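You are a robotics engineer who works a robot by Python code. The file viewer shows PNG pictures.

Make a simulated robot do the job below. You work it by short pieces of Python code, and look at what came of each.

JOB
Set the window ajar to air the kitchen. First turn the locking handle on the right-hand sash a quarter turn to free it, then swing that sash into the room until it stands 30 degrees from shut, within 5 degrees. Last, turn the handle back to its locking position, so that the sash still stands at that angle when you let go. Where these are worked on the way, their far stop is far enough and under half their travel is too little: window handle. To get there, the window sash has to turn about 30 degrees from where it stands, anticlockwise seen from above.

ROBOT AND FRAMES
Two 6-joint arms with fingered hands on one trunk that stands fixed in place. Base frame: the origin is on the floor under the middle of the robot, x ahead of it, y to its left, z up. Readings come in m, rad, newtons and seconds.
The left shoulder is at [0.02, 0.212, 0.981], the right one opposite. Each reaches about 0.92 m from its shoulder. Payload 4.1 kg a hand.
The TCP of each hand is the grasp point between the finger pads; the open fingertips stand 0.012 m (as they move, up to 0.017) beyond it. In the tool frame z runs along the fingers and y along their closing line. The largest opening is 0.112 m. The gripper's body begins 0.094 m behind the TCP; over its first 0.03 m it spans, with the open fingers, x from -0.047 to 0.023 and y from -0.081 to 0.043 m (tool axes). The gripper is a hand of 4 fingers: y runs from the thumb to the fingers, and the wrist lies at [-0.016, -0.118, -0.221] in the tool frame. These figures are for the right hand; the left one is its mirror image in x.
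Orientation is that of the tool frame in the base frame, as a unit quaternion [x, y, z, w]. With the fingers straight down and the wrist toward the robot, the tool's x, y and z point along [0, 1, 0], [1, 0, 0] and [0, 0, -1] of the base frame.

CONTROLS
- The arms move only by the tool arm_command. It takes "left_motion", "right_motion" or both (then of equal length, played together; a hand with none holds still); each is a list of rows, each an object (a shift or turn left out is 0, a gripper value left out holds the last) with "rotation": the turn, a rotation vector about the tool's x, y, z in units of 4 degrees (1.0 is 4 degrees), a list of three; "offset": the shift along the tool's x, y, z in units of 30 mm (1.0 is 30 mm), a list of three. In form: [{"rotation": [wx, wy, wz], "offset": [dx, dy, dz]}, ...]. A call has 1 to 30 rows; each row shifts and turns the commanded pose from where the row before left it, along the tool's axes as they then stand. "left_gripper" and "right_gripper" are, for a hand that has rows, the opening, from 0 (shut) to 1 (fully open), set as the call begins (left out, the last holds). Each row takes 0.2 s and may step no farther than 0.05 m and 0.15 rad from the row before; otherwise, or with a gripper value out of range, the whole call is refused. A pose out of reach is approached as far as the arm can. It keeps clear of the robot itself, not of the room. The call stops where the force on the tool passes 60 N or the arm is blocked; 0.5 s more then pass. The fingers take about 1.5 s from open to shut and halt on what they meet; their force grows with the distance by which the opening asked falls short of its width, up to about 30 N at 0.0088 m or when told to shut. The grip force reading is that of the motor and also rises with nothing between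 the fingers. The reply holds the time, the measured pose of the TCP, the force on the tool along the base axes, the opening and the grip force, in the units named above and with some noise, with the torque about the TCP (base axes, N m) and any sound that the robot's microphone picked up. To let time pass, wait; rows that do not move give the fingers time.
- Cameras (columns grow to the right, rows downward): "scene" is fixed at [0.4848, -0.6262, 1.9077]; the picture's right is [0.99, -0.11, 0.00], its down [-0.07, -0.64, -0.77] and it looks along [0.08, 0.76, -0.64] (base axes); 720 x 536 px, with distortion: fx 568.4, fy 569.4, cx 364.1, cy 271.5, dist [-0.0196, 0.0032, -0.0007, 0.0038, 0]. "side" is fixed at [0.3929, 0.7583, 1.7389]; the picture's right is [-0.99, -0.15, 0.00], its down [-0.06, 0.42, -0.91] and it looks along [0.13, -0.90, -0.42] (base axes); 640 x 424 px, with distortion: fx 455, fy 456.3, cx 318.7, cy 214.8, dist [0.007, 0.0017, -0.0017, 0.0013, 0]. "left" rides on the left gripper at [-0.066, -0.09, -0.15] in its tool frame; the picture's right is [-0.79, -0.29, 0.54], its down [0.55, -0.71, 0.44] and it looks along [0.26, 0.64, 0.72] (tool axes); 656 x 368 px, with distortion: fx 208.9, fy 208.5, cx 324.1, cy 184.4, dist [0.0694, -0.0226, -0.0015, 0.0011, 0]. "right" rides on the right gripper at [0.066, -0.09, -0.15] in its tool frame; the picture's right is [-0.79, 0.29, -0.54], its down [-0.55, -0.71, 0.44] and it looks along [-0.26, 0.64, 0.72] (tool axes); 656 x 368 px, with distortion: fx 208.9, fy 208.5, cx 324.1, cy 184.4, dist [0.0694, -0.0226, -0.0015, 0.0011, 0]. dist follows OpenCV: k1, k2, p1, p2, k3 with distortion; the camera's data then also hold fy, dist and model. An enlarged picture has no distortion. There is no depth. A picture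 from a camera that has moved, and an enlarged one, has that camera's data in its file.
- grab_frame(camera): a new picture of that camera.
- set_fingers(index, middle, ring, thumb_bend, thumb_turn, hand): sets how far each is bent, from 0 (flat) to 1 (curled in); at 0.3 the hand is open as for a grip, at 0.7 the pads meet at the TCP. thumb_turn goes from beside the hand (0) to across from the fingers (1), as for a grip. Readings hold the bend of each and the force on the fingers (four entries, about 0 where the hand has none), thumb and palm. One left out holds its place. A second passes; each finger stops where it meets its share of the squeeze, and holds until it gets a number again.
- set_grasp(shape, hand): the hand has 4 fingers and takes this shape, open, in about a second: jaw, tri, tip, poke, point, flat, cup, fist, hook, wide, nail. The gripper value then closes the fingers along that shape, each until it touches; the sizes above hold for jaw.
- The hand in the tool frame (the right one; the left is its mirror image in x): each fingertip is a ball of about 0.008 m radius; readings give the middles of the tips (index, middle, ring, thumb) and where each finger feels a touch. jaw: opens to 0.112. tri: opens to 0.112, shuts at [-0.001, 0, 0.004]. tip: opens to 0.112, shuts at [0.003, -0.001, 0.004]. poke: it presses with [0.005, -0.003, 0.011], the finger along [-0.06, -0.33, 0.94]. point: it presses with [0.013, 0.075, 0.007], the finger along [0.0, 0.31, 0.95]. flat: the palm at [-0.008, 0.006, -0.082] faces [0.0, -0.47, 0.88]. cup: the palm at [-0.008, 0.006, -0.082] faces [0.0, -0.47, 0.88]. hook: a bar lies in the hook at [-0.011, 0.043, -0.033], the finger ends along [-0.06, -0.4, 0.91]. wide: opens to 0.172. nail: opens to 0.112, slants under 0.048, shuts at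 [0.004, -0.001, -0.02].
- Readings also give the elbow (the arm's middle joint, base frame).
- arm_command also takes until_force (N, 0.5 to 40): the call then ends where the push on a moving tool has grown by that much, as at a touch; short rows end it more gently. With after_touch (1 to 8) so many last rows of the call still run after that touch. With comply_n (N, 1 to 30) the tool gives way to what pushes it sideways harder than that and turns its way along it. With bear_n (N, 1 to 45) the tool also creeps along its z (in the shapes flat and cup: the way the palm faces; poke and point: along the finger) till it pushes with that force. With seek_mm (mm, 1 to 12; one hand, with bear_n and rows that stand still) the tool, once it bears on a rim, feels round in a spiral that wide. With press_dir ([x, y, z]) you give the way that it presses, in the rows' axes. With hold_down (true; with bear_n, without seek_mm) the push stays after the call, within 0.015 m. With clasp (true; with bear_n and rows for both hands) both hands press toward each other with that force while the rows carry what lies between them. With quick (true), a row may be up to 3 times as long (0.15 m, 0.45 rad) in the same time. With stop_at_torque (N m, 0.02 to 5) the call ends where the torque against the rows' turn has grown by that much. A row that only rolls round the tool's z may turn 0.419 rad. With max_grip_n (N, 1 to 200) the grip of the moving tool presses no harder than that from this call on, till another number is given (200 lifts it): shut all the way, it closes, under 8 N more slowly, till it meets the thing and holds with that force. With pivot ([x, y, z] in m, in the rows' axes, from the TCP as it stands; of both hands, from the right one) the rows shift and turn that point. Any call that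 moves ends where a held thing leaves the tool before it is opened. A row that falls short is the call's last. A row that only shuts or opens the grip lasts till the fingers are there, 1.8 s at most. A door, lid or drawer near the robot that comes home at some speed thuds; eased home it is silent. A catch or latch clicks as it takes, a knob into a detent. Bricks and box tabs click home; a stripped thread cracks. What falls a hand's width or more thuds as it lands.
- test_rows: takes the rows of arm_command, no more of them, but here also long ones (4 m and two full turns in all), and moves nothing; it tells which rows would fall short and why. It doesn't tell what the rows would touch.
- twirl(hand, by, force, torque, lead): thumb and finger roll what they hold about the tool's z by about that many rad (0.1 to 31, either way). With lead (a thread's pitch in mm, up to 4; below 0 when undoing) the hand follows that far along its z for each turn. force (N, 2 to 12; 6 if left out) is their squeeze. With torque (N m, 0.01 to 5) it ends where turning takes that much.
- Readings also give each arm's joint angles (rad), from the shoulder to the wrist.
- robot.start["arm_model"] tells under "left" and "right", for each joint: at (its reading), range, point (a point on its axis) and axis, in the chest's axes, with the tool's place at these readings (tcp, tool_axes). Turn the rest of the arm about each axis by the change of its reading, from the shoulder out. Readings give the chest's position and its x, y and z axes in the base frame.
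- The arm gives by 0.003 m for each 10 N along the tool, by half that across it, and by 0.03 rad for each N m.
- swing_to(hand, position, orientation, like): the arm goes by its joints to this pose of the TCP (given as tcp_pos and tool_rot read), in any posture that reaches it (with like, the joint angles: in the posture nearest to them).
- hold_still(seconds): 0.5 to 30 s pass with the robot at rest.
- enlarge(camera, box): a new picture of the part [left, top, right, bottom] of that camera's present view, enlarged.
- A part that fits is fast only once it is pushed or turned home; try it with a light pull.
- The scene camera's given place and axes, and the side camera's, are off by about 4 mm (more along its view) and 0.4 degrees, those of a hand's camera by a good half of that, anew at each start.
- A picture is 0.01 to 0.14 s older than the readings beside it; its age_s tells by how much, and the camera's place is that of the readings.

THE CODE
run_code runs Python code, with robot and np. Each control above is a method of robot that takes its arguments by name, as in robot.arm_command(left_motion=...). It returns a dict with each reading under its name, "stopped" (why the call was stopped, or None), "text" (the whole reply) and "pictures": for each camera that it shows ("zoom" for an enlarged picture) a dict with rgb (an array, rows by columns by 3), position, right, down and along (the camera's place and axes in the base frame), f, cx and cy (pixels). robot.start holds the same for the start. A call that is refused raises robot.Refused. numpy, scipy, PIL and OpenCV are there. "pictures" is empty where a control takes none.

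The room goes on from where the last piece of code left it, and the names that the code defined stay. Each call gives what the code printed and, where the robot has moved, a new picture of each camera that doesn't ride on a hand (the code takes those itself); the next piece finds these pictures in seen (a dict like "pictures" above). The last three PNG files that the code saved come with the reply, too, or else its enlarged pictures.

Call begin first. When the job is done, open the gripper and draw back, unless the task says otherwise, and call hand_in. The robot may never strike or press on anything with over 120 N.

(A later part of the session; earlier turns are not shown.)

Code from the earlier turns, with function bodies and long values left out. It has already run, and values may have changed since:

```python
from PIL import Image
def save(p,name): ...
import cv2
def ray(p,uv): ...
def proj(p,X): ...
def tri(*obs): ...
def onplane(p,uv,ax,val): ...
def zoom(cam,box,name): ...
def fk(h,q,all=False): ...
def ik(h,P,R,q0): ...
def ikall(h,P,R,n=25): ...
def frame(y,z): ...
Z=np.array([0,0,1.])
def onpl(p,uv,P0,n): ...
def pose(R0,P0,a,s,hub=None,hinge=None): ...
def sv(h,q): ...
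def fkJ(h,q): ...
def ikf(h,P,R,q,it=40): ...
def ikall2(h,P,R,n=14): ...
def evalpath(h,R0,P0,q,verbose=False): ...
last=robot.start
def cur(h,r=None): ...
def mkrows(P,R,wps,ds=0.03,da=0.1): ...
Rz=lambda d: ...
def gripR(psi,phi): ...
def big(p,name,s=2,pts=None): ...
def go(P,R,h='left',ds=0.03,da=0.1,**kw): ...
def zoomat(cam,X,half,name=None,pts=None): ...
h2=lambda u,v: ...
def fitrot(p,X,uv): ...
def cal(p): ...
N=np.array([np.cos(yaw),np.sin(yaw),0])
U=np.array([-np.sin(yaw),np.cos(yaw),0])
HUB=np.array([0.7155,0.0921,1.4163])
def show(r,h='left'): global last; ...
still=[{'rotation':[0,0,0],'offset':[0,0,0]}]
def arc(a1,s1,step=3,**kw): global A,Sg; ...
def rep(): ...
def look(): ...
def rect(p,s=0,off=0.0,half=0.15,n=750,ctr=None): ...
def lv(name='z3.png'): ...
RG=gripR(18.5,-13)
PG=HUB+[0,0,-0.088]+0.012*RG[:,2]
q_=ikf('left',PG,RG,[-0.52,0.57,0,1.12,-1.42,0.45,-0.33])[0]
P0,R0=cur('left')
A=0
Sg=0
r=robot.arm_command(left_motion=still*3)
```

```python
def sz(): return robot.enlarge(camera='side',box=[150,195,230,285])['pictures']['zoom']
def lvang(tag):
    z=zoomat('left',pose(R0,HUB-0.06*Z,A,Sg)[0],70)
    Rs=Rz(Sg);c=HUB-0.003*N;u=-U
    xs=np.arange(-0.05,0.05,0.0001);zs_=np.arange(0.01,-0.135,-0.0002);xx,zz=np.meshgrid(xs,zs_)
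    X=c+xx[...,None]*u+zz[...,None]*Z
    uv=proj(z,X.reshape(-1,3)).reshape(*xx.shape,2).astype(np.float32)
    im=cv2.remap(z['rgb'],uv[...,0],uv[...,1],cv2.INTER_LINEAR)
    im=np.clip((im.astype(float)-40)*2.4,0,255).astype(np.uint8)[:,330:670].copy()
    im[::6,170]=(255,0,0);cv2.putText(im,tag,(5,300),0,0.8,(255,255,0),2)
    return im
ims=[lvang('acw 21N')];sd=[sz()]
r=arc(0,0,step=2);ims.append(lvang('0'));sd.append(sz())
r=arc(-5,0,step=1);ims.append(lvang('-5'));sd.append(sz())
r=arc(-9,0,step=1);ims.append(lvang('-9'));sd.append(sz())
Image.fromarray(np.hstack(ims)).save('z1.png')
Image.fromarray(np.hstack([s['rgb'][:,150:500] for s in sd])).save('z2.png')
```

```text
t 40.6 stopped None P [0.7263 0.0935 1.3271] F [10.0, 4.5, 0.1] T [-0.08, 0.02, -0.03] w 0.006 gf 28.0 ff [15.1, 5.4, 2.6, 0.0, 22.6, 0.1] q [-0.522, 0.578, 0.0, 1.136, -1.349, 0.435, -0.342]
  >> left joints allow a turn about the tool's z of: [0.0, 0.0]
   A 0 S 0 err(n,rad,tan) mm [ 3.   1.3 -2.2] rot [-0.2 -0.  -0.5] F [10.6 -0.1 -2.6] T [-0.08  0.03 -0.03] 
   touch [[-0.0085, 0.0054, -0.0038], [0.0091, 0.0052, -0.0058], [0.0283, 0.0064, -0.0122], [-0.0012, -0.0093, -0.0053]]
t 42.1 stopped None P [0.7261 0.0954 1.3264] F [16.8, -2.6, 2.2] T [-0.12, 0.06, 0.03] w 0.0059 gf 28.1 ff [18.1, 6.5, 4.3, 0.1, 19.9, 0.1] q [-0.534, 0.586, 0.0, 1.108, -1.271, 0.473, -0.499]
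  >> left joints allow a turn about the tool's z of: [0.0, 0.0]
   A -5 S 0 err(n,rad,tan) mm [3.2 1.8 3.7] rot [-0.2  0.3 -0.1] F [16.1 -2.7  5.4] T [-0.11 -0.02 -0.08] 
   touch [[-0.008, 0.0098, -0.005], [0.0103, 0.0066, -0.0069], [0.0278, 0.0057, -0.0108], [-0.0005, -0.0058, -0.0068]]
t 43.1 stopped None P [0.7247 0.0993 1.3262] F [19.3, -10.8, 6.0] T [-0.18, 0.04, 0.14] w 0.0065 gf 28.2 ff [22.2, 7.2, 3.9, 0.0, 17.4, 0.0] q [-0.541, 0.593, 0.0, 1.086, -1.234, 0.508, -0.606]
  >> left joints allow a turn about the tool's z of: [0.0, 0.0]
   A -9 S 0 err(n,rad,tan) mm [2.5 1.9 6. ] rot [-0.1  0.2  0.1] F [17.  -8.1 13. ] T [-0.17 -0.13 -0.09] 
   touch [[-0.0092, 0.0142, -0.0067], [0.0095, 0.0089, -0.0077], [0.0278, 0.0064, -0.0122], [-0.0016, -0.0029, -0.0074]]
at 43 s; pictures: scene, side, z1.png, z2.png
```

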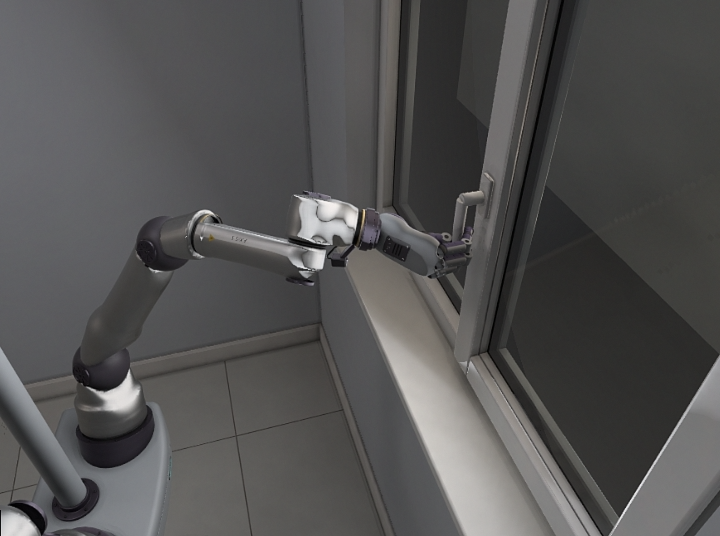

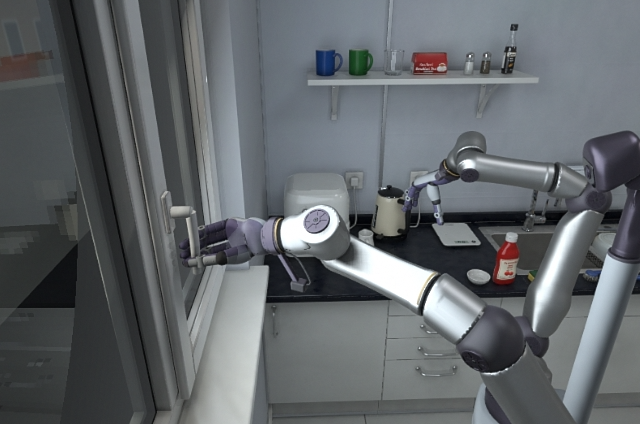

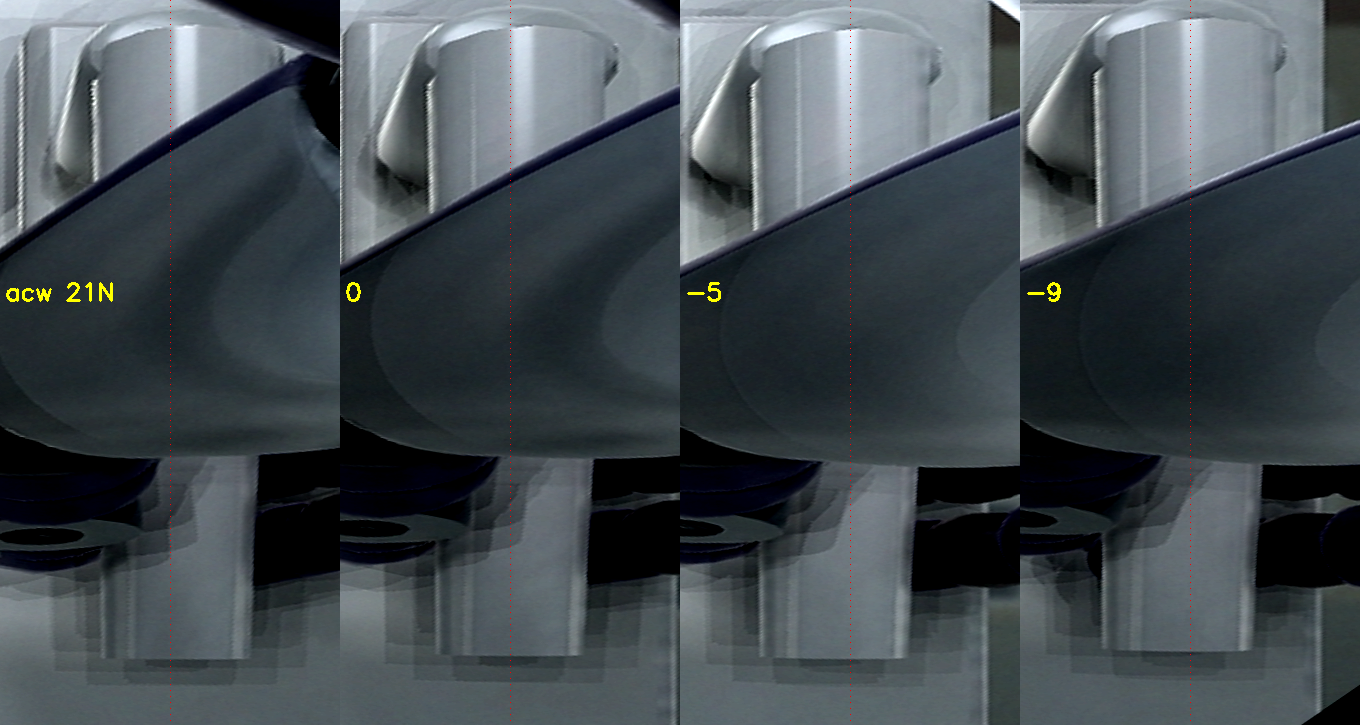

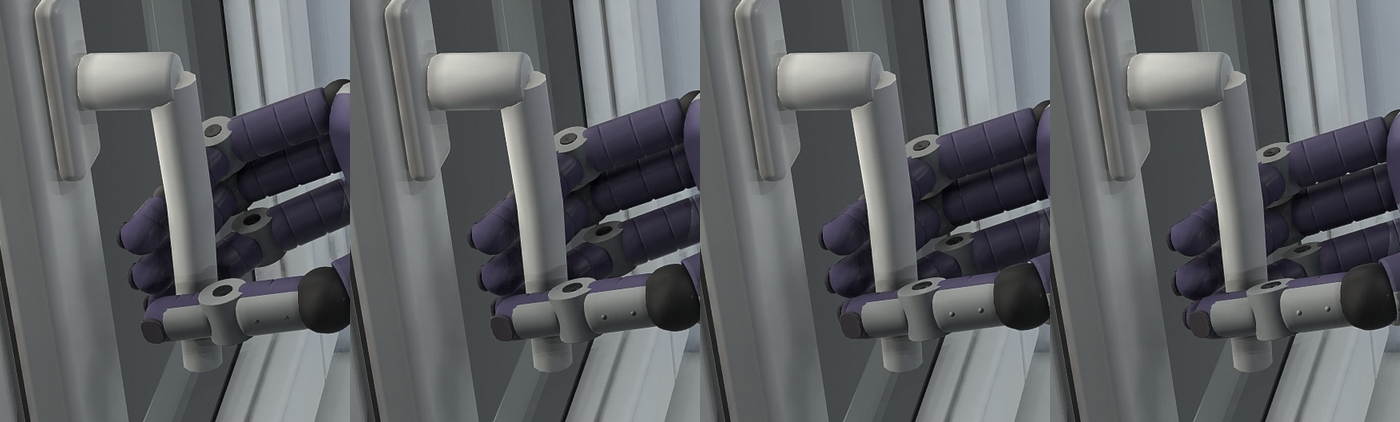

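```python
def shift(a,b,box):
    x0,y0,x1,y1=box
    g=lambda p:cv2.GaussianBlur(cv2.cvtColor(p['rgb'],cv2.COLOR_RGB2GRAY).astype(np.float32),(0,0),1.0)
    ta=g(a)[y0:y1,x0:x1];tb=g(b)[y0-12:y1+12,x0-12:x1+12]
    m=cv2.matchTemplate(tb,ta,cv2.TM_CCOEFF_NORMED);j,i=np.unravel_index(m.argmax(),m.shape)
    f=lambda l,c,r:0.5*(l-r)/(l-2*c+r)
    if 0<i<24 and 0<j<24: return np.round([i-12+f(*m[j,i-1:i+2]),j-12+f(*m[j-1:j+2,i]),m.max()],2)
    return np.array([i-12,j-12,m.max()])
def sm(s): print('   lever end',shift(sd[1],s,(325,352,380,385)),'hub',shift(sd[1],s,(220,45,320,100)))
for s in sd: sm(s)
e=HUB-0.122*Z;print('px per deg acw',proj(cal(sd[1]),pose(R0,e,1,0)[0])-proj(cal(sd[1]),e))
def nudge(d):
    global P0
    # d: shift of the commanded pose in base axes
    Pc,Rc=pose(R0,P0,A,Sg)
    rows=mkrows(Pc,Rc,[(Pc+d,Rc)],0.002,1)
    r=robot.arm_command(left_motion=rows+still);show(r)
    P0=P0+(Rc@R0.T).T@d;rep()
nudge(0.005*N)
r=arc(-13,0,step=1);sd.append(sz());sm(sd[-1])
lv('z1.png');
```

```text
lever end [-0.07  0.23  1.  ] hub [-0.01 -0.    1.  ]
   lever end [-0.04  0.    1.  ] hub [-0. -0.  1.]
   lever end [-0.03 -0.09  1.  ] hub [-0.04 -0.    1.  ]
   lever end [-0.04 -0.09  1.  ] hub [-0.03 -0.    1.  ]
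px per deg acw [[ 1.1418 -2.9867]]
t 44.0 stopped None P [0.7276 0.1011 1.3271] F [7.7, -7.9, 0.6] T [-0.12, -0.04, 0.17] w 0.0067 gf 28.2 ff [20.3, 5.0, 2.5, 0.0, 16.8, 0.1] q [-0.543, 0.606, 0.0, 1.061, -1.208, 0.517, -0.635]
  >> left joints allow a turn about the tool's z of: [0.0, 0.0]
   A -9 S 0 err(n,rad,tan) mm [0.7 1.2 4.6] rot [ 0.1  0.1 -0.1] F [ 6.2 -2.   9. ] T [-0.13 -0.17 -0.01] 
   touch [[-0.0092, 0.0139, -0.0082], [0.0087, 0.0086, -0.0093], [0.0282, 0.0068, -0.014], [-0.0022, -0.0026, -0.0088]]
t 45.1 stopped None P [0.7261 0.1018 1.329 ] F [10.5, -17.1, 0.1] T [-0.26, -0.02, 0.19] w 0.0064 gf 28.2 ff [27.2, 6.4, 2.3, 0.0, 16.2, 0.0] q [-0.55, 0.613, 0.0, 1.037, -1.166, 0.543, -0.738]
  >> left joints allow a turn about the tool's z of: [0.0, 0.0]
   A -13 S 0 err(n,rad,tan) mm [-0.7 -1.1  9.4] rot [-0.5  0.5  0.1] F [ 7.3 -4.3 18.2] T [-0.26 -0.18 -0.07] 
   touch [[-0.0095, 0.0166, -0.012], [0.0089, 0.0096, -0.0099], [0.0277, 0.0069, -0.0139], [-0.0016, -0.0012, -0.0098]]
   lever end [-0.06 -0.08  0.99] hub [-0.01 -0.    1.  ]
at 45 s; pictures: scene, side, z1.png
```

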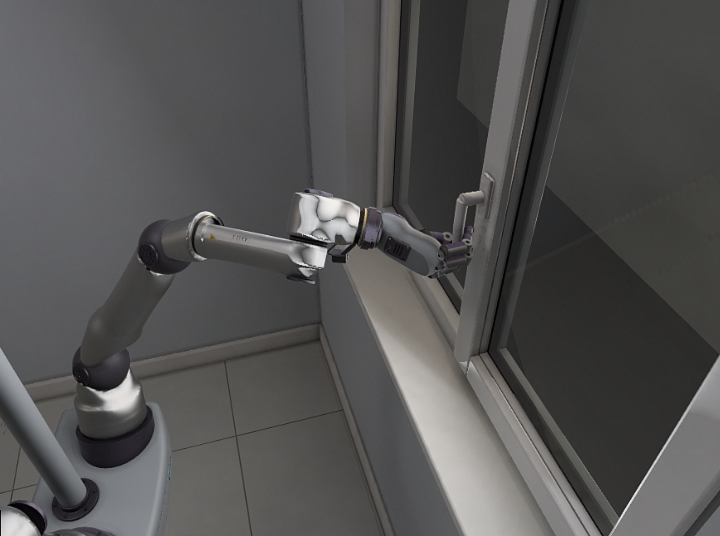

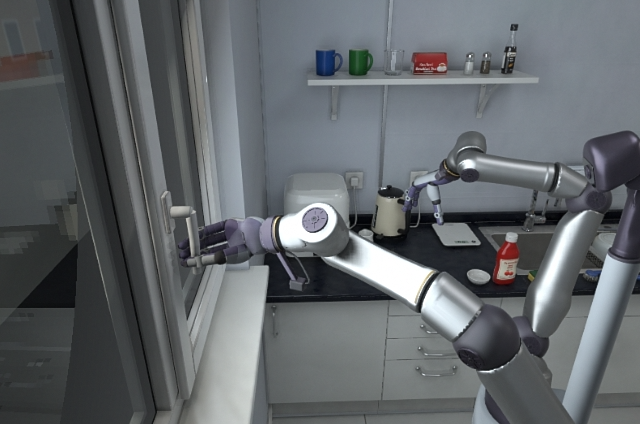

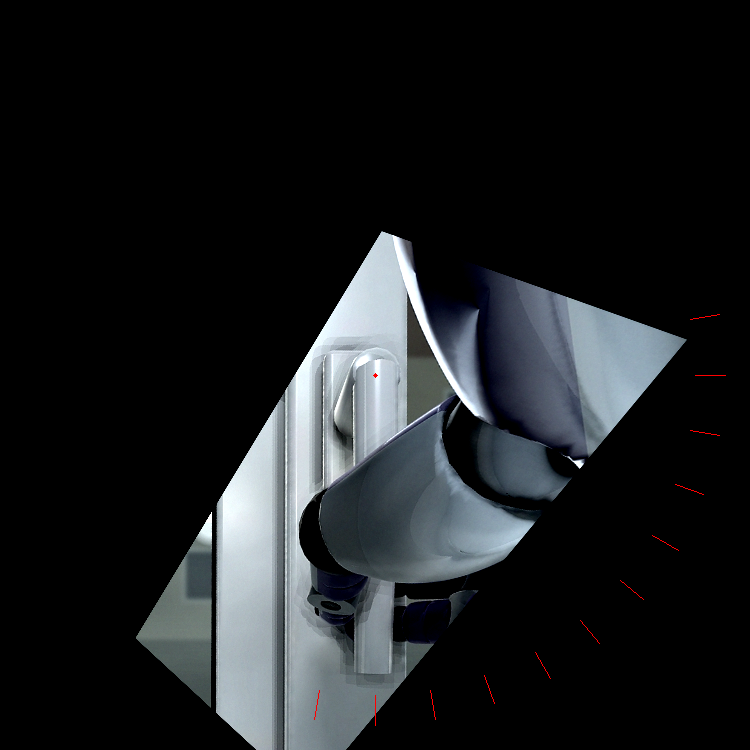

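```python
r=arc(3,0,step=2,left_gripper=0.0,max_grip_n=200)
s=sz();sm(s)
OFF=np.zeros(3)
for k in range(8):
    nudge(-0.003*U);OFF+=-0.003*U
    s=sz();sh=shift(sd[1],s,(325,352,380,385));print('   lever',sh)
    if abs(sh[1])>2 or sh[2]<0.9 or np.array(last['left_force'])@U>33: break
lv('z1.png');save(s,'z2.png')
```

```text
t 47.1 stopped None P [0.7298 0.0976 1.3252] F [1.9, 18.3, -0.3] T [0.12, 0.05, -0.14] w 0.0064 gf 30.1 ff [11.1, 0.7, 3.3, 0.0, 28.5, 0.0] q [-0.504, 0.579, 0.0, 1.14, -1.386, 0.408, -0.271]
  >> left joints allow a turn about the tool's z of: [0.0, 0.0]
   A 3 S 0 err(n,rad,tan) mm [  2.2   2.9 -10.4] rot [ 0.4 -0.5 -0.3] F [  5.2  -0.6 -17.7] T [ 0.13  0.14 -0.03] 
   touch [[-0.0081, 0.0069, -0.0083], [0.0101, 0.0096, -0.015], [0.0288, 0.0097, -0.019], [-0.0019, -0.0054, -0.0098]]
   lever end [-0.11  0.43  0.99] hub [-0.   -0.01  1.  ]
t 47.8 stopped None P [0.731  0.0977 1.3257] F [1.8, 20.6, -0.5] T [0.09, -0.01, -0.18] w 0.0063 gf 29.9 ff [11.6, 0.4, 1.9, 0.1, 28.7, 0.0] q [-0.506, 0.585, 0.0, 1.133, -1.382, 0.41, -0.271]
  >> left joints allow a turn about the tool's z of: [0.0, 0.0]
   A 3 S 0 err(n,rad,tan) mm [  3.4   2.3 -13.2] rot [ 0.2 -0.6 -0.3] F [  5.5  -0.5 -19.9] T [0.09 0.18 0.02] 
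   touch [[-0.0074, 0.0059, -0.008], [0.0099, 0.0085, -0.0158], [0.0292, 0.0081, -0.0184], [-0.0003, -0.0063, -0.0097]]
   lever [-0.11  0.38  0.99]
t 48.7 stopped None P [0.7315 0.0958 1.3249] F [1.1, 23.7, 0.1] T [0.04, -0.03, -0.24] w 0.0064 gf 29.9 ff [11.1, 2.1, 1.3, 0.0, 29.5, 0.0] q [-0.508, 0.588, 0.0, 1.127, -1.381, 0.412, -0.272]
  >> left joints allow a turn about the tool's z of: [0.0, 0.0]
   A 3 S 0 err(n,rad,tan) mm [  3.6   3.  -14.3] rot [ 0.2 -0.6 -0.3] F [  5.3  -1.3 -23.1] T [0.03 0.24 0.02] 
   touch [[-0.007, 0.0053, -0.0073], [0.0076, 0.0014, -0.0066], [0.029, 0.0072, -0.0195], [-0.001, -0.0091, -0.0102]]
   lever [-0.08  0.34  0.99]
t 49.8 stopped None P [0.7314 0.0946 1.3266] F [-4.7, 27.0, -2.7] T [-0.03, -0.12, -0.32] w 0.0066 gf 29.7 ff [9.7, 1.3, 0.0, 0.1, 31.1, 0.1] q [-0.511, 0.595, 0.0, 1.114, -1.367, 0.417, -0.286]
  >> left joints allow a turn about the tool's z of: [0.0, 0.0]
   A 3 S 0 err(n,rad,tan) mm [  3.3   1.2 -16. ] rot [ 0.2 -0.6 -0.2] F [  0.2   1.3 -27.5] T [-0.05  0.33  0.1 ] 
   touch [[-0.0073, 0.0021, -0.0085], [0.0082, 0.001, -0.0092], None, [-0.0011, -0.011, -0.0116]]
   lever [-0.07  0.25  0.99]
t 50.6 stopped None P [0.7332 0.0927 1.326 ] F [-4.3, 29.6, -0.3] T [-0.03, -0.08, -0.34] w 0.0066 gf 30.6 ff [9.3, 0.7, 0.1, 0.0, 32.4, 0.0] q [-0.513, 0.6, 0.0, 1.108, -1.37, 0.419, -0.283]
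  >> left joints allow a turn about the tool's z of: [0.0, 0.0]
   A 3 S 0 err(n,rad,tan) mm [  4.7   1.8 -16.9] rot [ 0.  -0.6 -0.2] F [  1.1  -1.3 -29.9] T [-0.04  0.34  0.06] 
   touch [[-0.0072, 0.0012, -0.0077], [0.0089, 0.0008, -0.0107], None, [-0.0016, -0.0121, -0.0112]]
   lever [-0.05  0.22  0.99]
t 51.4 stopped None P [0.7323 0.0918 1.3263] F [-4.3, 31.8, -0.5] T [-0.05, -0.14, -0.39] w 0.0066 gf 30.2 ff [8.7, 0.5, 0.0, 0.0, 33.5, 0.0] q [-0.515, 0.602, 0.0, 1.103, -1.368, 0.421, -0.284]
  >> left joints allow a turn about the tool's z of: [0.0, 0.0]
   A 3 S 0 err(n,rad,tan) mm [  3.6   1.4 -19.1] rot [ 0.  -0.6 -0.2] F [  1.5  -1.2 -32. ] T [-0.07  0.4   0.11] 
   touch [[-0.0074, 0.0003, -0.0087], [0.0101, 0.0001, -0.0112], None, [-0.0022, -0.0149, -0.0112]]
   lever [-0.05  0.15  1.  ]
t 52.1 stopped None P [0.7347 0.0891 1.3272] F [-4.0, 31.0, -0.1] T [-0.04, -0.11, -0.39] w 0.0066 gf 29.9 ff [9.2, 0.4, 0.1, 0.0, 34.3, 0.0] q [-0.518, 0.607, 0.0, 1.098, -1.372, 0.424, -0.281]
  >> left joints allow a turn about the tool's z of: [0.0, 0.0]
   A 3 S 0 err(n,rad,tan) mm [  5.5   0.5 -19. ] rot [ 0.  -0.6  0. ] F [  1.6  -1.5 -31.2] T [-0.06  0.39  0.08] 
   touch [[-0.0068, -0.0001, -0.0085], [0.0095, -0.0016, -0.0114], None, [-0.0022, -0.0153, -0.0115]]
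   lever [ 1.22 -3.45  0.99]
at 52 s; pictures: scene, side, z1.png, z2.png
```

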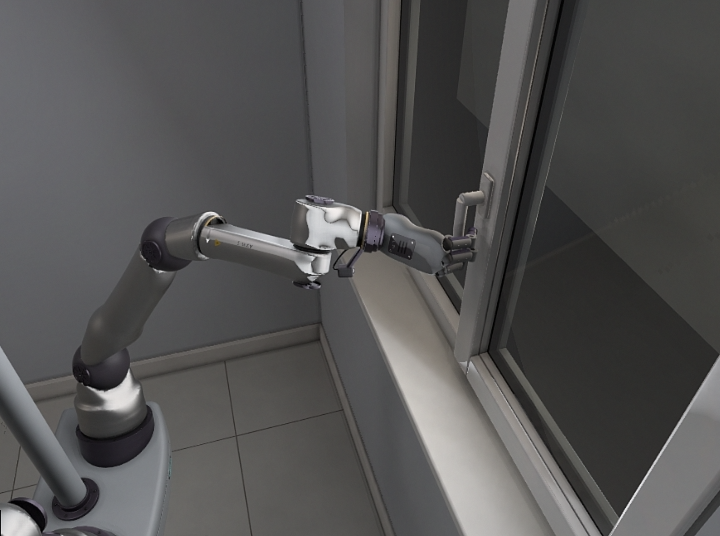

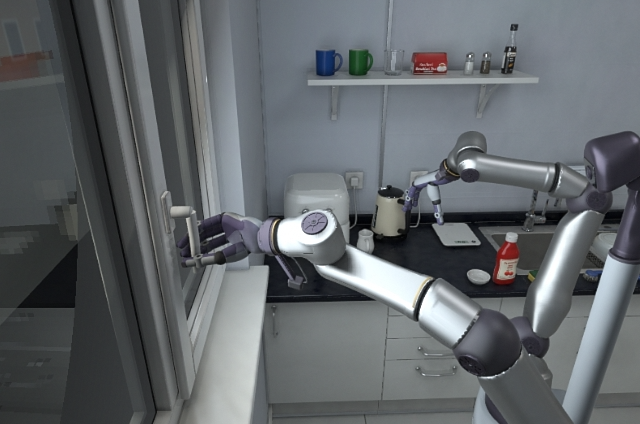

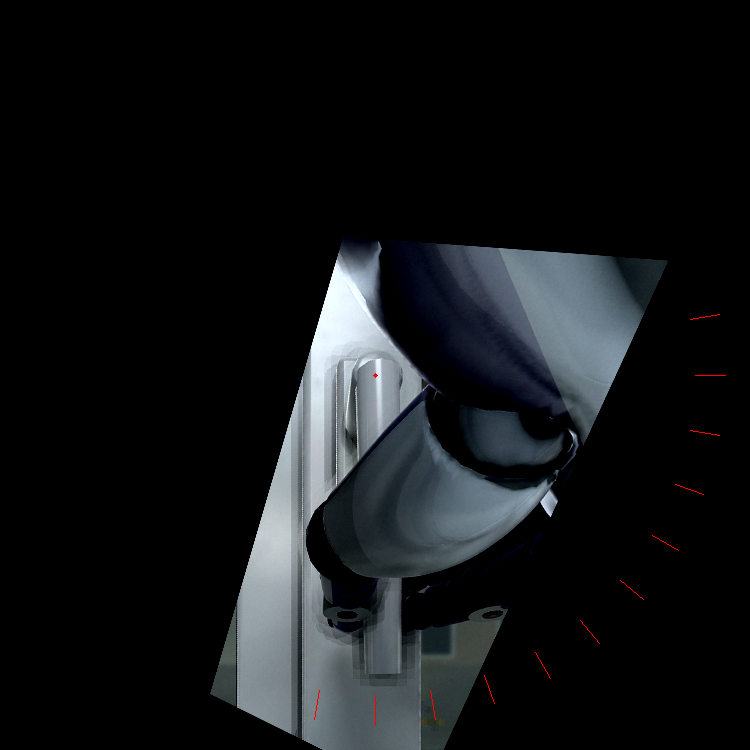

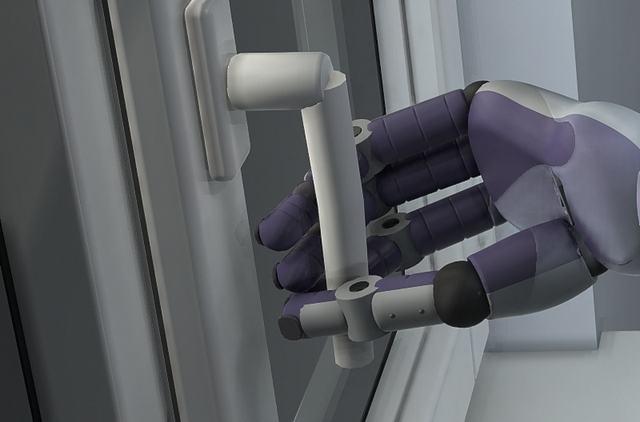

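```python
def lever_from_touch():
    P,R=cur('left');t=last.get('left_touch')
    if not t or t[3] is None: return None
    X=P+R@(np.array(t[3])+[0,0.008,-0.004]);Rs=Rz(Sg);d=Rs.T@(X-pose(R0,HUB,0,Sg)[0])
    return round(float(np.degrees(np.arctan2(-d@U,-d[2]))),1),round(float(np.hypot(d@U,d[2])),4),round(float(d@N),4)
print(lever_from_touch())
for a in (10,18,28):
    r=arc(a,0,step=1.5);print('   lever',lever_from_touch())
    if r['stopped'] or np.linalg.norm(r['left_force'])>42 or np.linalg.norm(r['left_force'])<15: break
lv('z1.png');save(sz(),'z2.png')
```

```text
(2.9, 0.088, 0.0012)
t 53.8 stopped None P [0.7354 0.0752 1.3297] F [-2.2, 31.3, -9.9] T [-0.03, -0.17, -0.37] w 0.0066 gf 30.1 ff [9.1, 0.3, 0.0, 0.0, 34.7, 0.0] q [-0.508, 0.613, 0.0, 1.115, -1.51, 0.379, -0.037]
  >> left joints allow a turn about the tool's z of: [0.0, 0.0]
   A 10 S 0 err(n,rad,tan) mm [  3.7  -0.  -15.9] rot [ 0.2 -0.6  0.1] F [  3.5   4.3 -32.4] T [-0.06  0.39  0.1 ] 
   touch [[-0.0068, 0.0002, -0.0085], [0.0099, 0.0001, -0.011], None, [-0.0037, -0.0142, -0.0106]]
   lever (12.5, 0.0892, 0.0003)
t 55.3 stopped None P [0.7381 0.0637 1.3313] F [-7.9, 27.9, -12.8] T [-0.04, -0.23, -0.37] w 0.0067 gf 30.1 ff [7.7, 0.0, 0.0, 0.1, 35.0, 0.0] q [-0.494, 0.621, 0.0, 1.119, -1.655, 0.337, 0.229]
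  >> left joints allow a turn about the tool's z of: [0.0, 0.0]
   A 18 S 0 err(n,rad,tan) mm [  4.3   1.9 -16.6] rot [ 0.4 -0.6 -0. ] F [ -2.7   3.3 -31.4] T [-0.08  0.42  0.09] 
   touch [[-0.0064, -0.0009, -0.0077], None, None, [-0.0034, -0.0153, -0.0106]]
   lever (19.3, 0.0908, 0.0006)
t 56.9 stopped None P [0.7429 0.0491 1.3407] F [-5.7, 25.0, -20.6] T [-0.03, -0.3, -0.35] w 0.0067 gf 29.5 ff [7.8, 0.0, 0.0, 0.0, 35.4, 0.1] q [-0.476, 0.639, 0.0, 1.098, -1.857, 0.304, 0.583]
  >> left joints allow a turn about the tool's z of: [0.0, 0.0]
   A 28 S 0 err(n,rad,tan) mm [  6.4   0.1 -14.5] rot [ 0.2 -0.4 -0.3] F [ -1.1   6.2 -32.3] T [-0.08  0.45  0.09] 
   touch [[-0.0076, -0.0008, -0.0085], None, None, [-0.0027, -0.0157, -0.0099]]
   lever (30.2, 0.0884, 0.0033)
at 57 s; pictures: scene, side, z1.png, z2.png
```

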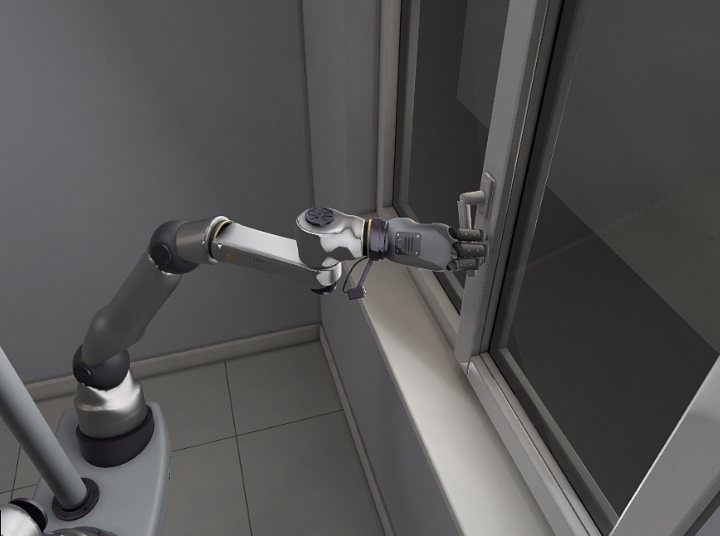

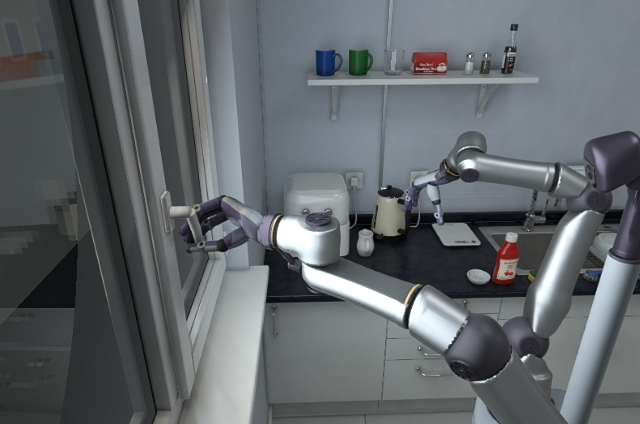

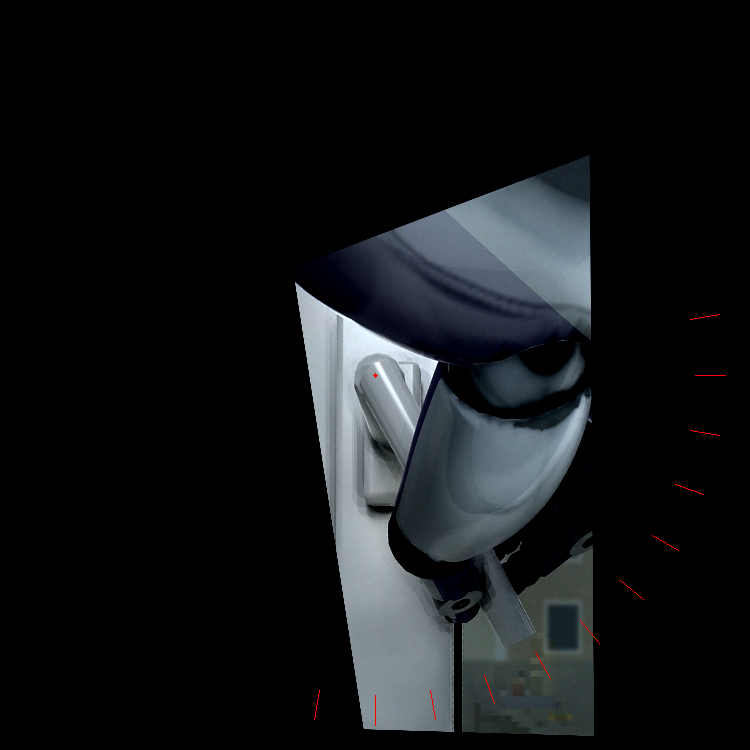

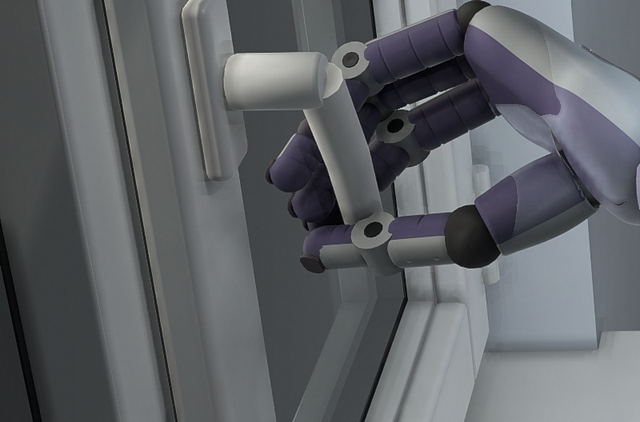

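```python
for a in (40,52,62,70,77):
    r=arc(a,0,step=1.5);lf=lever_from_touch();print('   lever',lf)
    if r['stopped'] or np.linalg.norm(r['left_force'])>42 or np.linalg.norm(r['left_force'])<15 or lf is None or lf[0]>80: break
lv('z1.png');save(sz(),'z2.png')
```

```text
t 59.0 stopped None P [0.7457 0.0322 1.3516] F [-4.9, 21.6, -22.6] T [-0.03, -0.37, -0.22] w 0.0067 gf 30.2 ff [8.3, 0.0, 0.0, 0.1, 35.5, 0.0] q [-0.464, 0.663, 0.0, 1.056, -2.091, 0.298, 0.99]
  >> left joints allow a turn about the tool's z of: [0.0, -1.222]
   A 40 S 0 err(n,rad,tan) mm [  6.1   2.1 -13. ] rot [ 0.6 -0.1 -0.2] F [ -0.9   3.1 -31.5] T [-0.1   0.4   0.13] 
   touch [[-0.0072, -0.0016, -0.008], None, None, [-0.0027, -0.0146, -0.0107]]
   lever (43.9, 0.0904, 0.0027)
t 60.9 stopped None P [0.7488 0.0197 1.3657] F [-7.3, 17.4, -25.3] T [-0.01, -0.38, -0.19] w 0.0072 gf 29.3 ff [7.6, 0.0, 0.1, 0.0, 35.6, 0.1] q [-0.461, 0.691, 0.0, 1.0, -2.236, 0.318, 1.318]
  >> left joints allow a turn about the tool's z of: [0.0, -0.873]
   A 52 S 0 err(n,rad,tan) mm [  6.9   3.2 -13.1] rot [ 0.4 -0.2 -0.2] F [ -4.    1.1 -31.3] T [-0.08  0.41  0.08] 
   touch [[-0.0074, -0.0016, -0.0077], None, None, [-0.0034, -0.0153, -0.0112]]
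   lever (55.5, 0.092, 0.0026)
t 62.8 stopped None P [0.7494 0.0125 1.3791] F [-3.2, 13.9, -28.2] T [0.02, -0.41, -0.12] w 0.0066 gf 30.1 ff [8.8, 0.0, 0.0, 0.0, 35.4, 0.0] q [-0.463, 0.712, 0.0, 0.962, -2.332, 0.353, 1.562]
  >> left joints allow a turn about the tool's z of: [0.175, -0.698]
   A 62 S 0 err(n,rad,tan) mm [  6.2   3.1 -14. ] rot [ 0.8 -0.2 -0.5] F [ -0.6   0.7 -31.6] T [-0.05  0.42  0.09] 
   touch [[-0.007, -0.0012, -0.0087], None, None, [-0.0024, -0.015, -0.0106]]
   lever (65.0, 0.0911, 0.0028)
t 64.4 stopped None P [0.751  0.0071 1.3908] F [-4.5, 11.6, -30.4] T [-0.04, -0.47, -0.12] w 0.0066 gf 29.6 ff [8.3, 0.0, 0.0, 0.1, 36.1, 0.0] q [-0.471, 0.735, 0.0, 0.918, -2.339, 0.384, 1.691]
  >> left joints allow a turn about the tool's z of: [0.175, -0.698]
   A 70 S 0 err(n,rad,tan) mm [  6.8   4.5 -13.9] rot [ 0.8 -0.4 -0.5] F [ -2.3  -1.1 -32.7] T [-0.12  0.47  0.04] 
   touch [[-0.0064, -0.0012, -0.0079], None, None, [-0.0025, -0.0159, -0.0121]]
   lever (72.8, 0.0921, 0.0017)
t 66.0 stopped None P [0.7505 0.0053 1.4063] F [-1.0, 7.5, -31.5] T [-0.04, -0.5, -0.03] w 0.0066 gf 30.3 ff [8.7, 0.1, 0.0, 0.1, 37.1, 0.0] q [-0.485, 0.763, 0.0, 0.857, -2.304, 0.41, 1.763]
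  >> left joints allow a turn about the tool's z of: [0.349, -0.524]
   A 77 S 0 err(n,rad,tan) mm [ 6.   2.7 -9.8] rot [ 0.7 -0.6 -0.6] F [  0.4  -0.3 -32.4] T [-0.13  0.48  0.08] 
   touch [[-0.0076, -0.0007, -0.0089], None, None, [-0.0019, -0.0154, -0.0121]]
   lever (82.8, 0.0901, 0.0012)
at 66 s; pictures: scene, side, z1.png, z2.png
```

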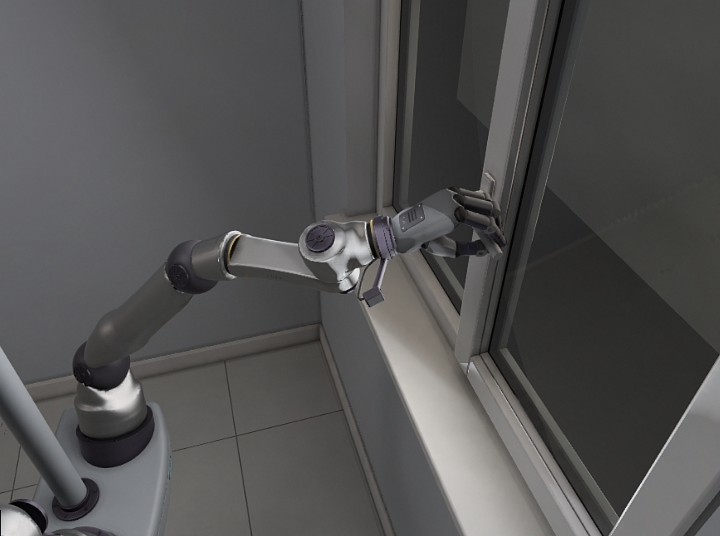

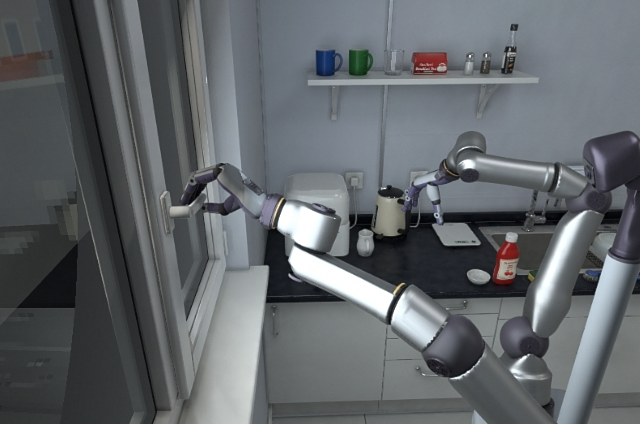

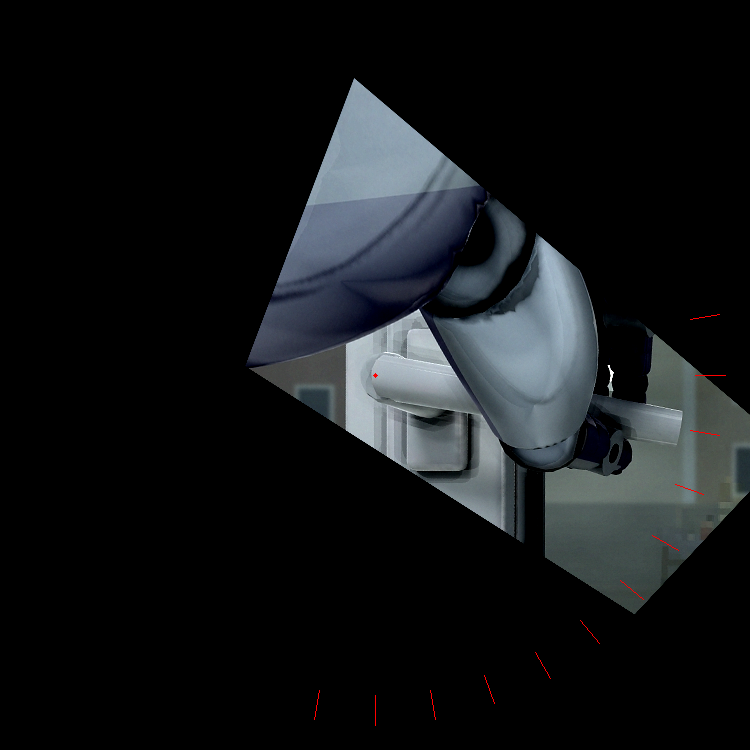

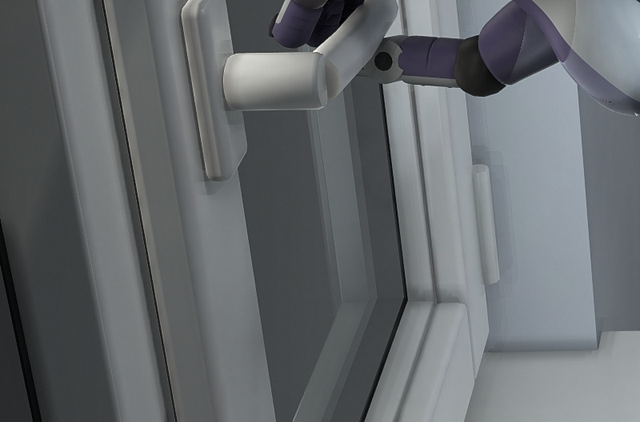

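```python
for a in (82,85,87,89):
    r=arc(a,0,step=1);lf=lever_from_touch();print('   lever',lf)
    if r['stopped'] or np.linalg.norm(r['left_force'])>35.5 or lf is None or lf[0]>92: break
lv('z1.png');save(sz(),'z2.png')
```

```text
t 67.2 stopped None P [0.7512 0.0025 1.4131] F [-1.3, 6.6, -32.7] T [0.02, -0.5, -0.01] w 0.0066 gf 30.3 ff [8.7, 0.0, 0.0, 0.1, 37.0, 0.0] q [-0.492, 0.775, 0.0, 0.833, -2.304, 0.436, 1.838]
  >> left joints allow a turn about the tool's z of: [0.349, -0.349]
   A 82 S 0 err(n,rad,tan) mm [  6.2   5.2 -10.7] rot [ 0.8 -0.5 -0.6] F [ -0.1  -2.1 -33.3] T [-0.07  0.49  0.06] 
   touch [[-0.0069, -0.0003, -0.0079], None, None, [-0.0021, -0.0152, -0.0122]]
   lever (87.2, 0.0927, 0.0013)
t 68.1 stopped None P [0.7516 0.0021 1.4181] F [-1.2, 5.2, -32.6] T [-0.03, -0.44, -0.02] w 0.0066 gf 29.8 ff [8.4, 0.1, 0.0, 0.0, 36.6, 0.0] q [-0.494, 0.782, 0.0, 0.819, -2.318, 0.454, 1.899]
  >> left joints allow a turn about the tool's z of: [0.349, -0.349]
   A 85 S 0 err(n,rad,tan) mm [  6.5   5.7 -10.7] rot [ 0.6 -0.5 -0.6] F [ -0.2  -2.5 -32.9] T [-0.11  0.43  0.02] 
   touch [[-0.0081, -0.001, -0.008], None, None, [-0.0021, -0.0158, -0.0123]]
   lever (89.9, 0.0931, 0.0013)
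t 68.8 stopped None P [0.7507 0.0022 1.4208] F [-0.5, 4.9, -30.9] T [-0.03, -0.47, 0.03] w 0.0066 gf 29.6 ff [9.1, 0.1, 0.1, 0.1, 36.0, 0.0] q [-0.496, 0.785, 0.0, 0.812, -2.32, 0.468, 1.927]
  >> left joints allow a turn about the tool's z of: [0.524, -0.349]
   A 87 S 0 err(n,rad,tan) mm [  5.6   5.6 -11.3] rot [ 0.9 -0.3 -0.3] F [  0.4  -3.3 -31.1] T [-0.11  0.45  0.05] 
   touch [[-0.0065, -0.0011, -0.0086], None, None, [-0.0022, -0.0158, -0.0125]]
   lever (91.5, 0.093, 0.0003)
t 69.6 stopped None P [0.7518 0.0021 1.4217] F [-2.8, 4.3, -36.0] T [0.0, -0.53, 0.02] w 0.007 gf 30.3 ff [7.5, 0.0, 0.0, 0.0, 38.4, 0.0] q [-0.499, 0.799, 0.0, 0.787, -2.3, 0.475, 1.937]
  >> left joints allow a turn about the tool's z of: [0.524, -0.349]
   A 89 S 0 err(n,rad,tan) mm [  6.7   6.1 -13.7] rot [ 0.9 -0.5 -0.4] F [ -2.   -4.1 -36.1] T [-0.1   0.52  0.03] 
   touch [[-0.0067, -0.0019, -0.0079], None, None, [0.0, -0.0172, -0.0125]]
   lever (91.2, 0.0912, 0.0013)
at 70 s; pictures: scene, side, z1.png, z2.png
```

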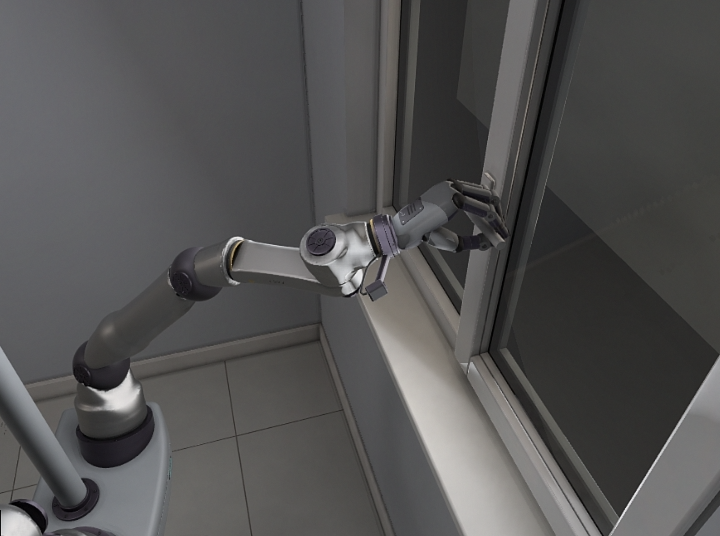

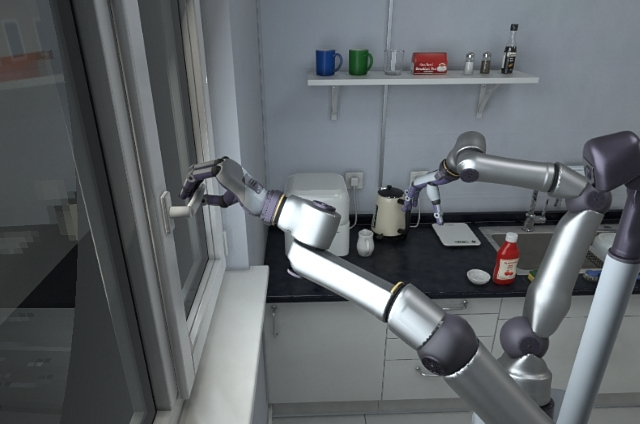

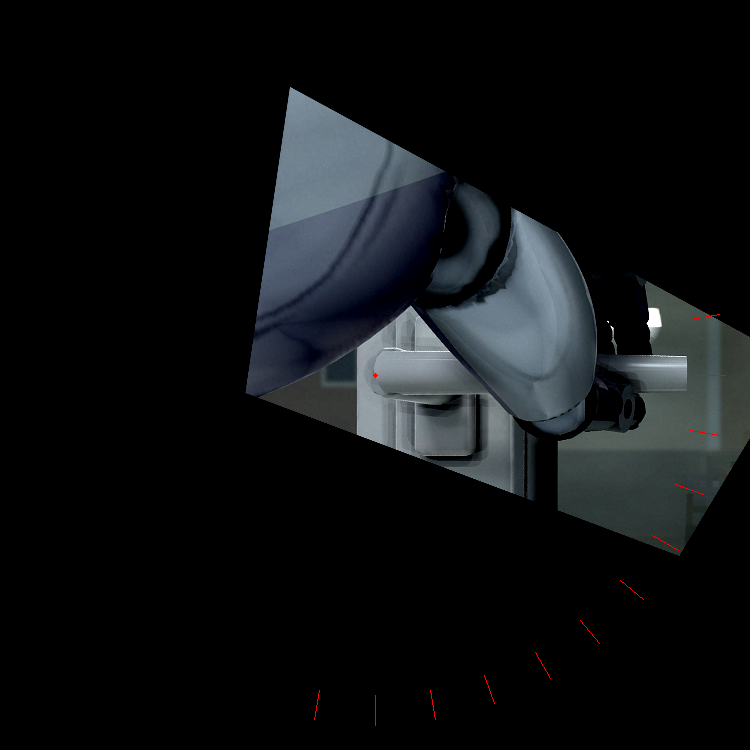

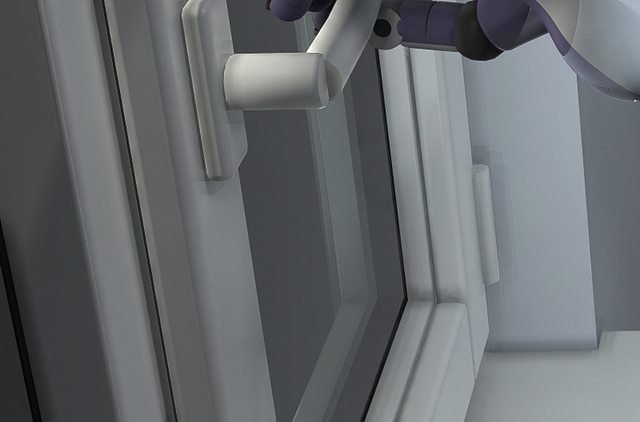

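```python
nudge(np.array([0,0,-0.021]))
def plan(a1,s1,step):
    n=int(np.ceil(max(abs(a1-A),abs(s1-Sg))/step-1e-9))
    return mkrows(*pose(R0,P0,A,Sg),[pose(R0,P0,A+(a1-A)*k/n,Sg+(s1-Sg)*k/n) for k in range(1,n+1)],1,1)
print(robot.test_rows(left_motion=plan(A,34,2))['text'])
for s in (1,2,4):
    r=arc(A,s,step=0.34)
    if r['stopped'] or np.linalg.norm(r['left_force'])>35: break
look();
```

```text
t 72.1 stopped None P [0.7439 0.0018 1.4178] F [2.5, -3.6, -15.9] T [-0.03, -0.23, 0.11] w 0.006 gf 30.4 ff [11.5, 0.4, 0.1, 0.1, 26.7, 0.0] q [-0.492, 0.75, 0.0, 0.902, -2.421, 0.531, 2.075]
  >> left joints allow a turn about the tool's z of: [0.349, -0.524]
   A 89 S 0 err(n,rad,tan) mm [-1.2  4.7  3.4] rot [0.2 0.4 0. ] F [  1.8   4.3 -15.8] T [-0.07  0.22  0.11] 
   touch [[-0.0073, 0.0023, -0.0081], [0.0076, -0.0011, -0.0092], None, [-0.0027, -0.0107, -0.0103]]
every row is in reach
left fingertips at the last pose, as now bent (base frame): [[0.546, -0.121, 1.416], [0.535, -0.109, 1.412], [0.526, -0.093, 1.414], [0.541, -0.121, 1.403]]
t 73.0 stopped None P [0.7355 0.001  1.4168] F [3.5, -7.2, -15.6] T [-0.02, -0.22, 0.11] w 0.0062 gf 30.2 ff [12.1, 0.6, 0.0, 0.1, 26.3, 0.0] q [-0.508, 0.73, 0.0, 0.951, -2.419, 0.576, 2.07]
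  >> left joints allow a turn about the tool's z of: [0.524, -0.524]
   A 89 S 1 err(n,rad,tan) mm [-2.6  3.4  2.4] rot [ 0.2  0.4 -0.2] F [  2.    8.  -15.5] T [-0.06  0.21  0.11] 
   touch [[-0.0069, 0.0021, -0.0075], [0.0083, -0.0012, -0.0092], None, [-0.0027, -0.0113, -0.0109]]
t 74.0 stopped None P [ 0.7297 -0.002   1.416 ] F [3.7, -7.2, -14.8] T [-0.02, -0.19, 0.11] w 0.006 gf 29.8 ff [12.4, 0.7, 0.0, 0.0, 26.1, 0.0] q [-0.524, 0.717, 0.0, 0.986, -2.403, 0.616, 2.063]
  >> left joints allow a turn about the tool's z of: [0.524, -0.524]
   A 89 S 2 err(n,rad,tan) mm [-1.9  4.6  1.6] rot [-0.   0.1 -0.2] F [  2.1   8.1 -14.7] T [-0.06  0.18  0.11] 
   touch [[-0.0066, 0.0014, -0.0083], [0.0075, -0.0006, -0.0088], None, [-0.0033, -0.0098, -0.0106]]
t 75.7 stopped None P [ 0.7175 -0.0057  1.4148] F [4.4, -4.9, -14.1] T [-0.01, -0.22, 0.16] w 0.006 gf 30.1 ff [12.3, 0.8, 0.0, 0.0, 25.4, 0.0] q [-0.557, 0.698, 0.0, 1.045, -2.386, 0.705, 2.039]
  >> left joints allow a turn about the tool's z of: [1.047, -0.524]
   A 89 S 4 err(n,rad,tan) mm [-0.7  4.4  0.4] rot [0.  0.4 0. ] F [  3.    6.1 -14. ] T [-0.06  0.21  0.16] 
   touch [[-0.0065, 0.003, -0.0081], [0.008, -0.0007, -0.0086], None, [-0.0031, -0.0103, -0.0115]]
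at 76 s; pictures: scene, side, z1.png, z2.png, z3.png
```

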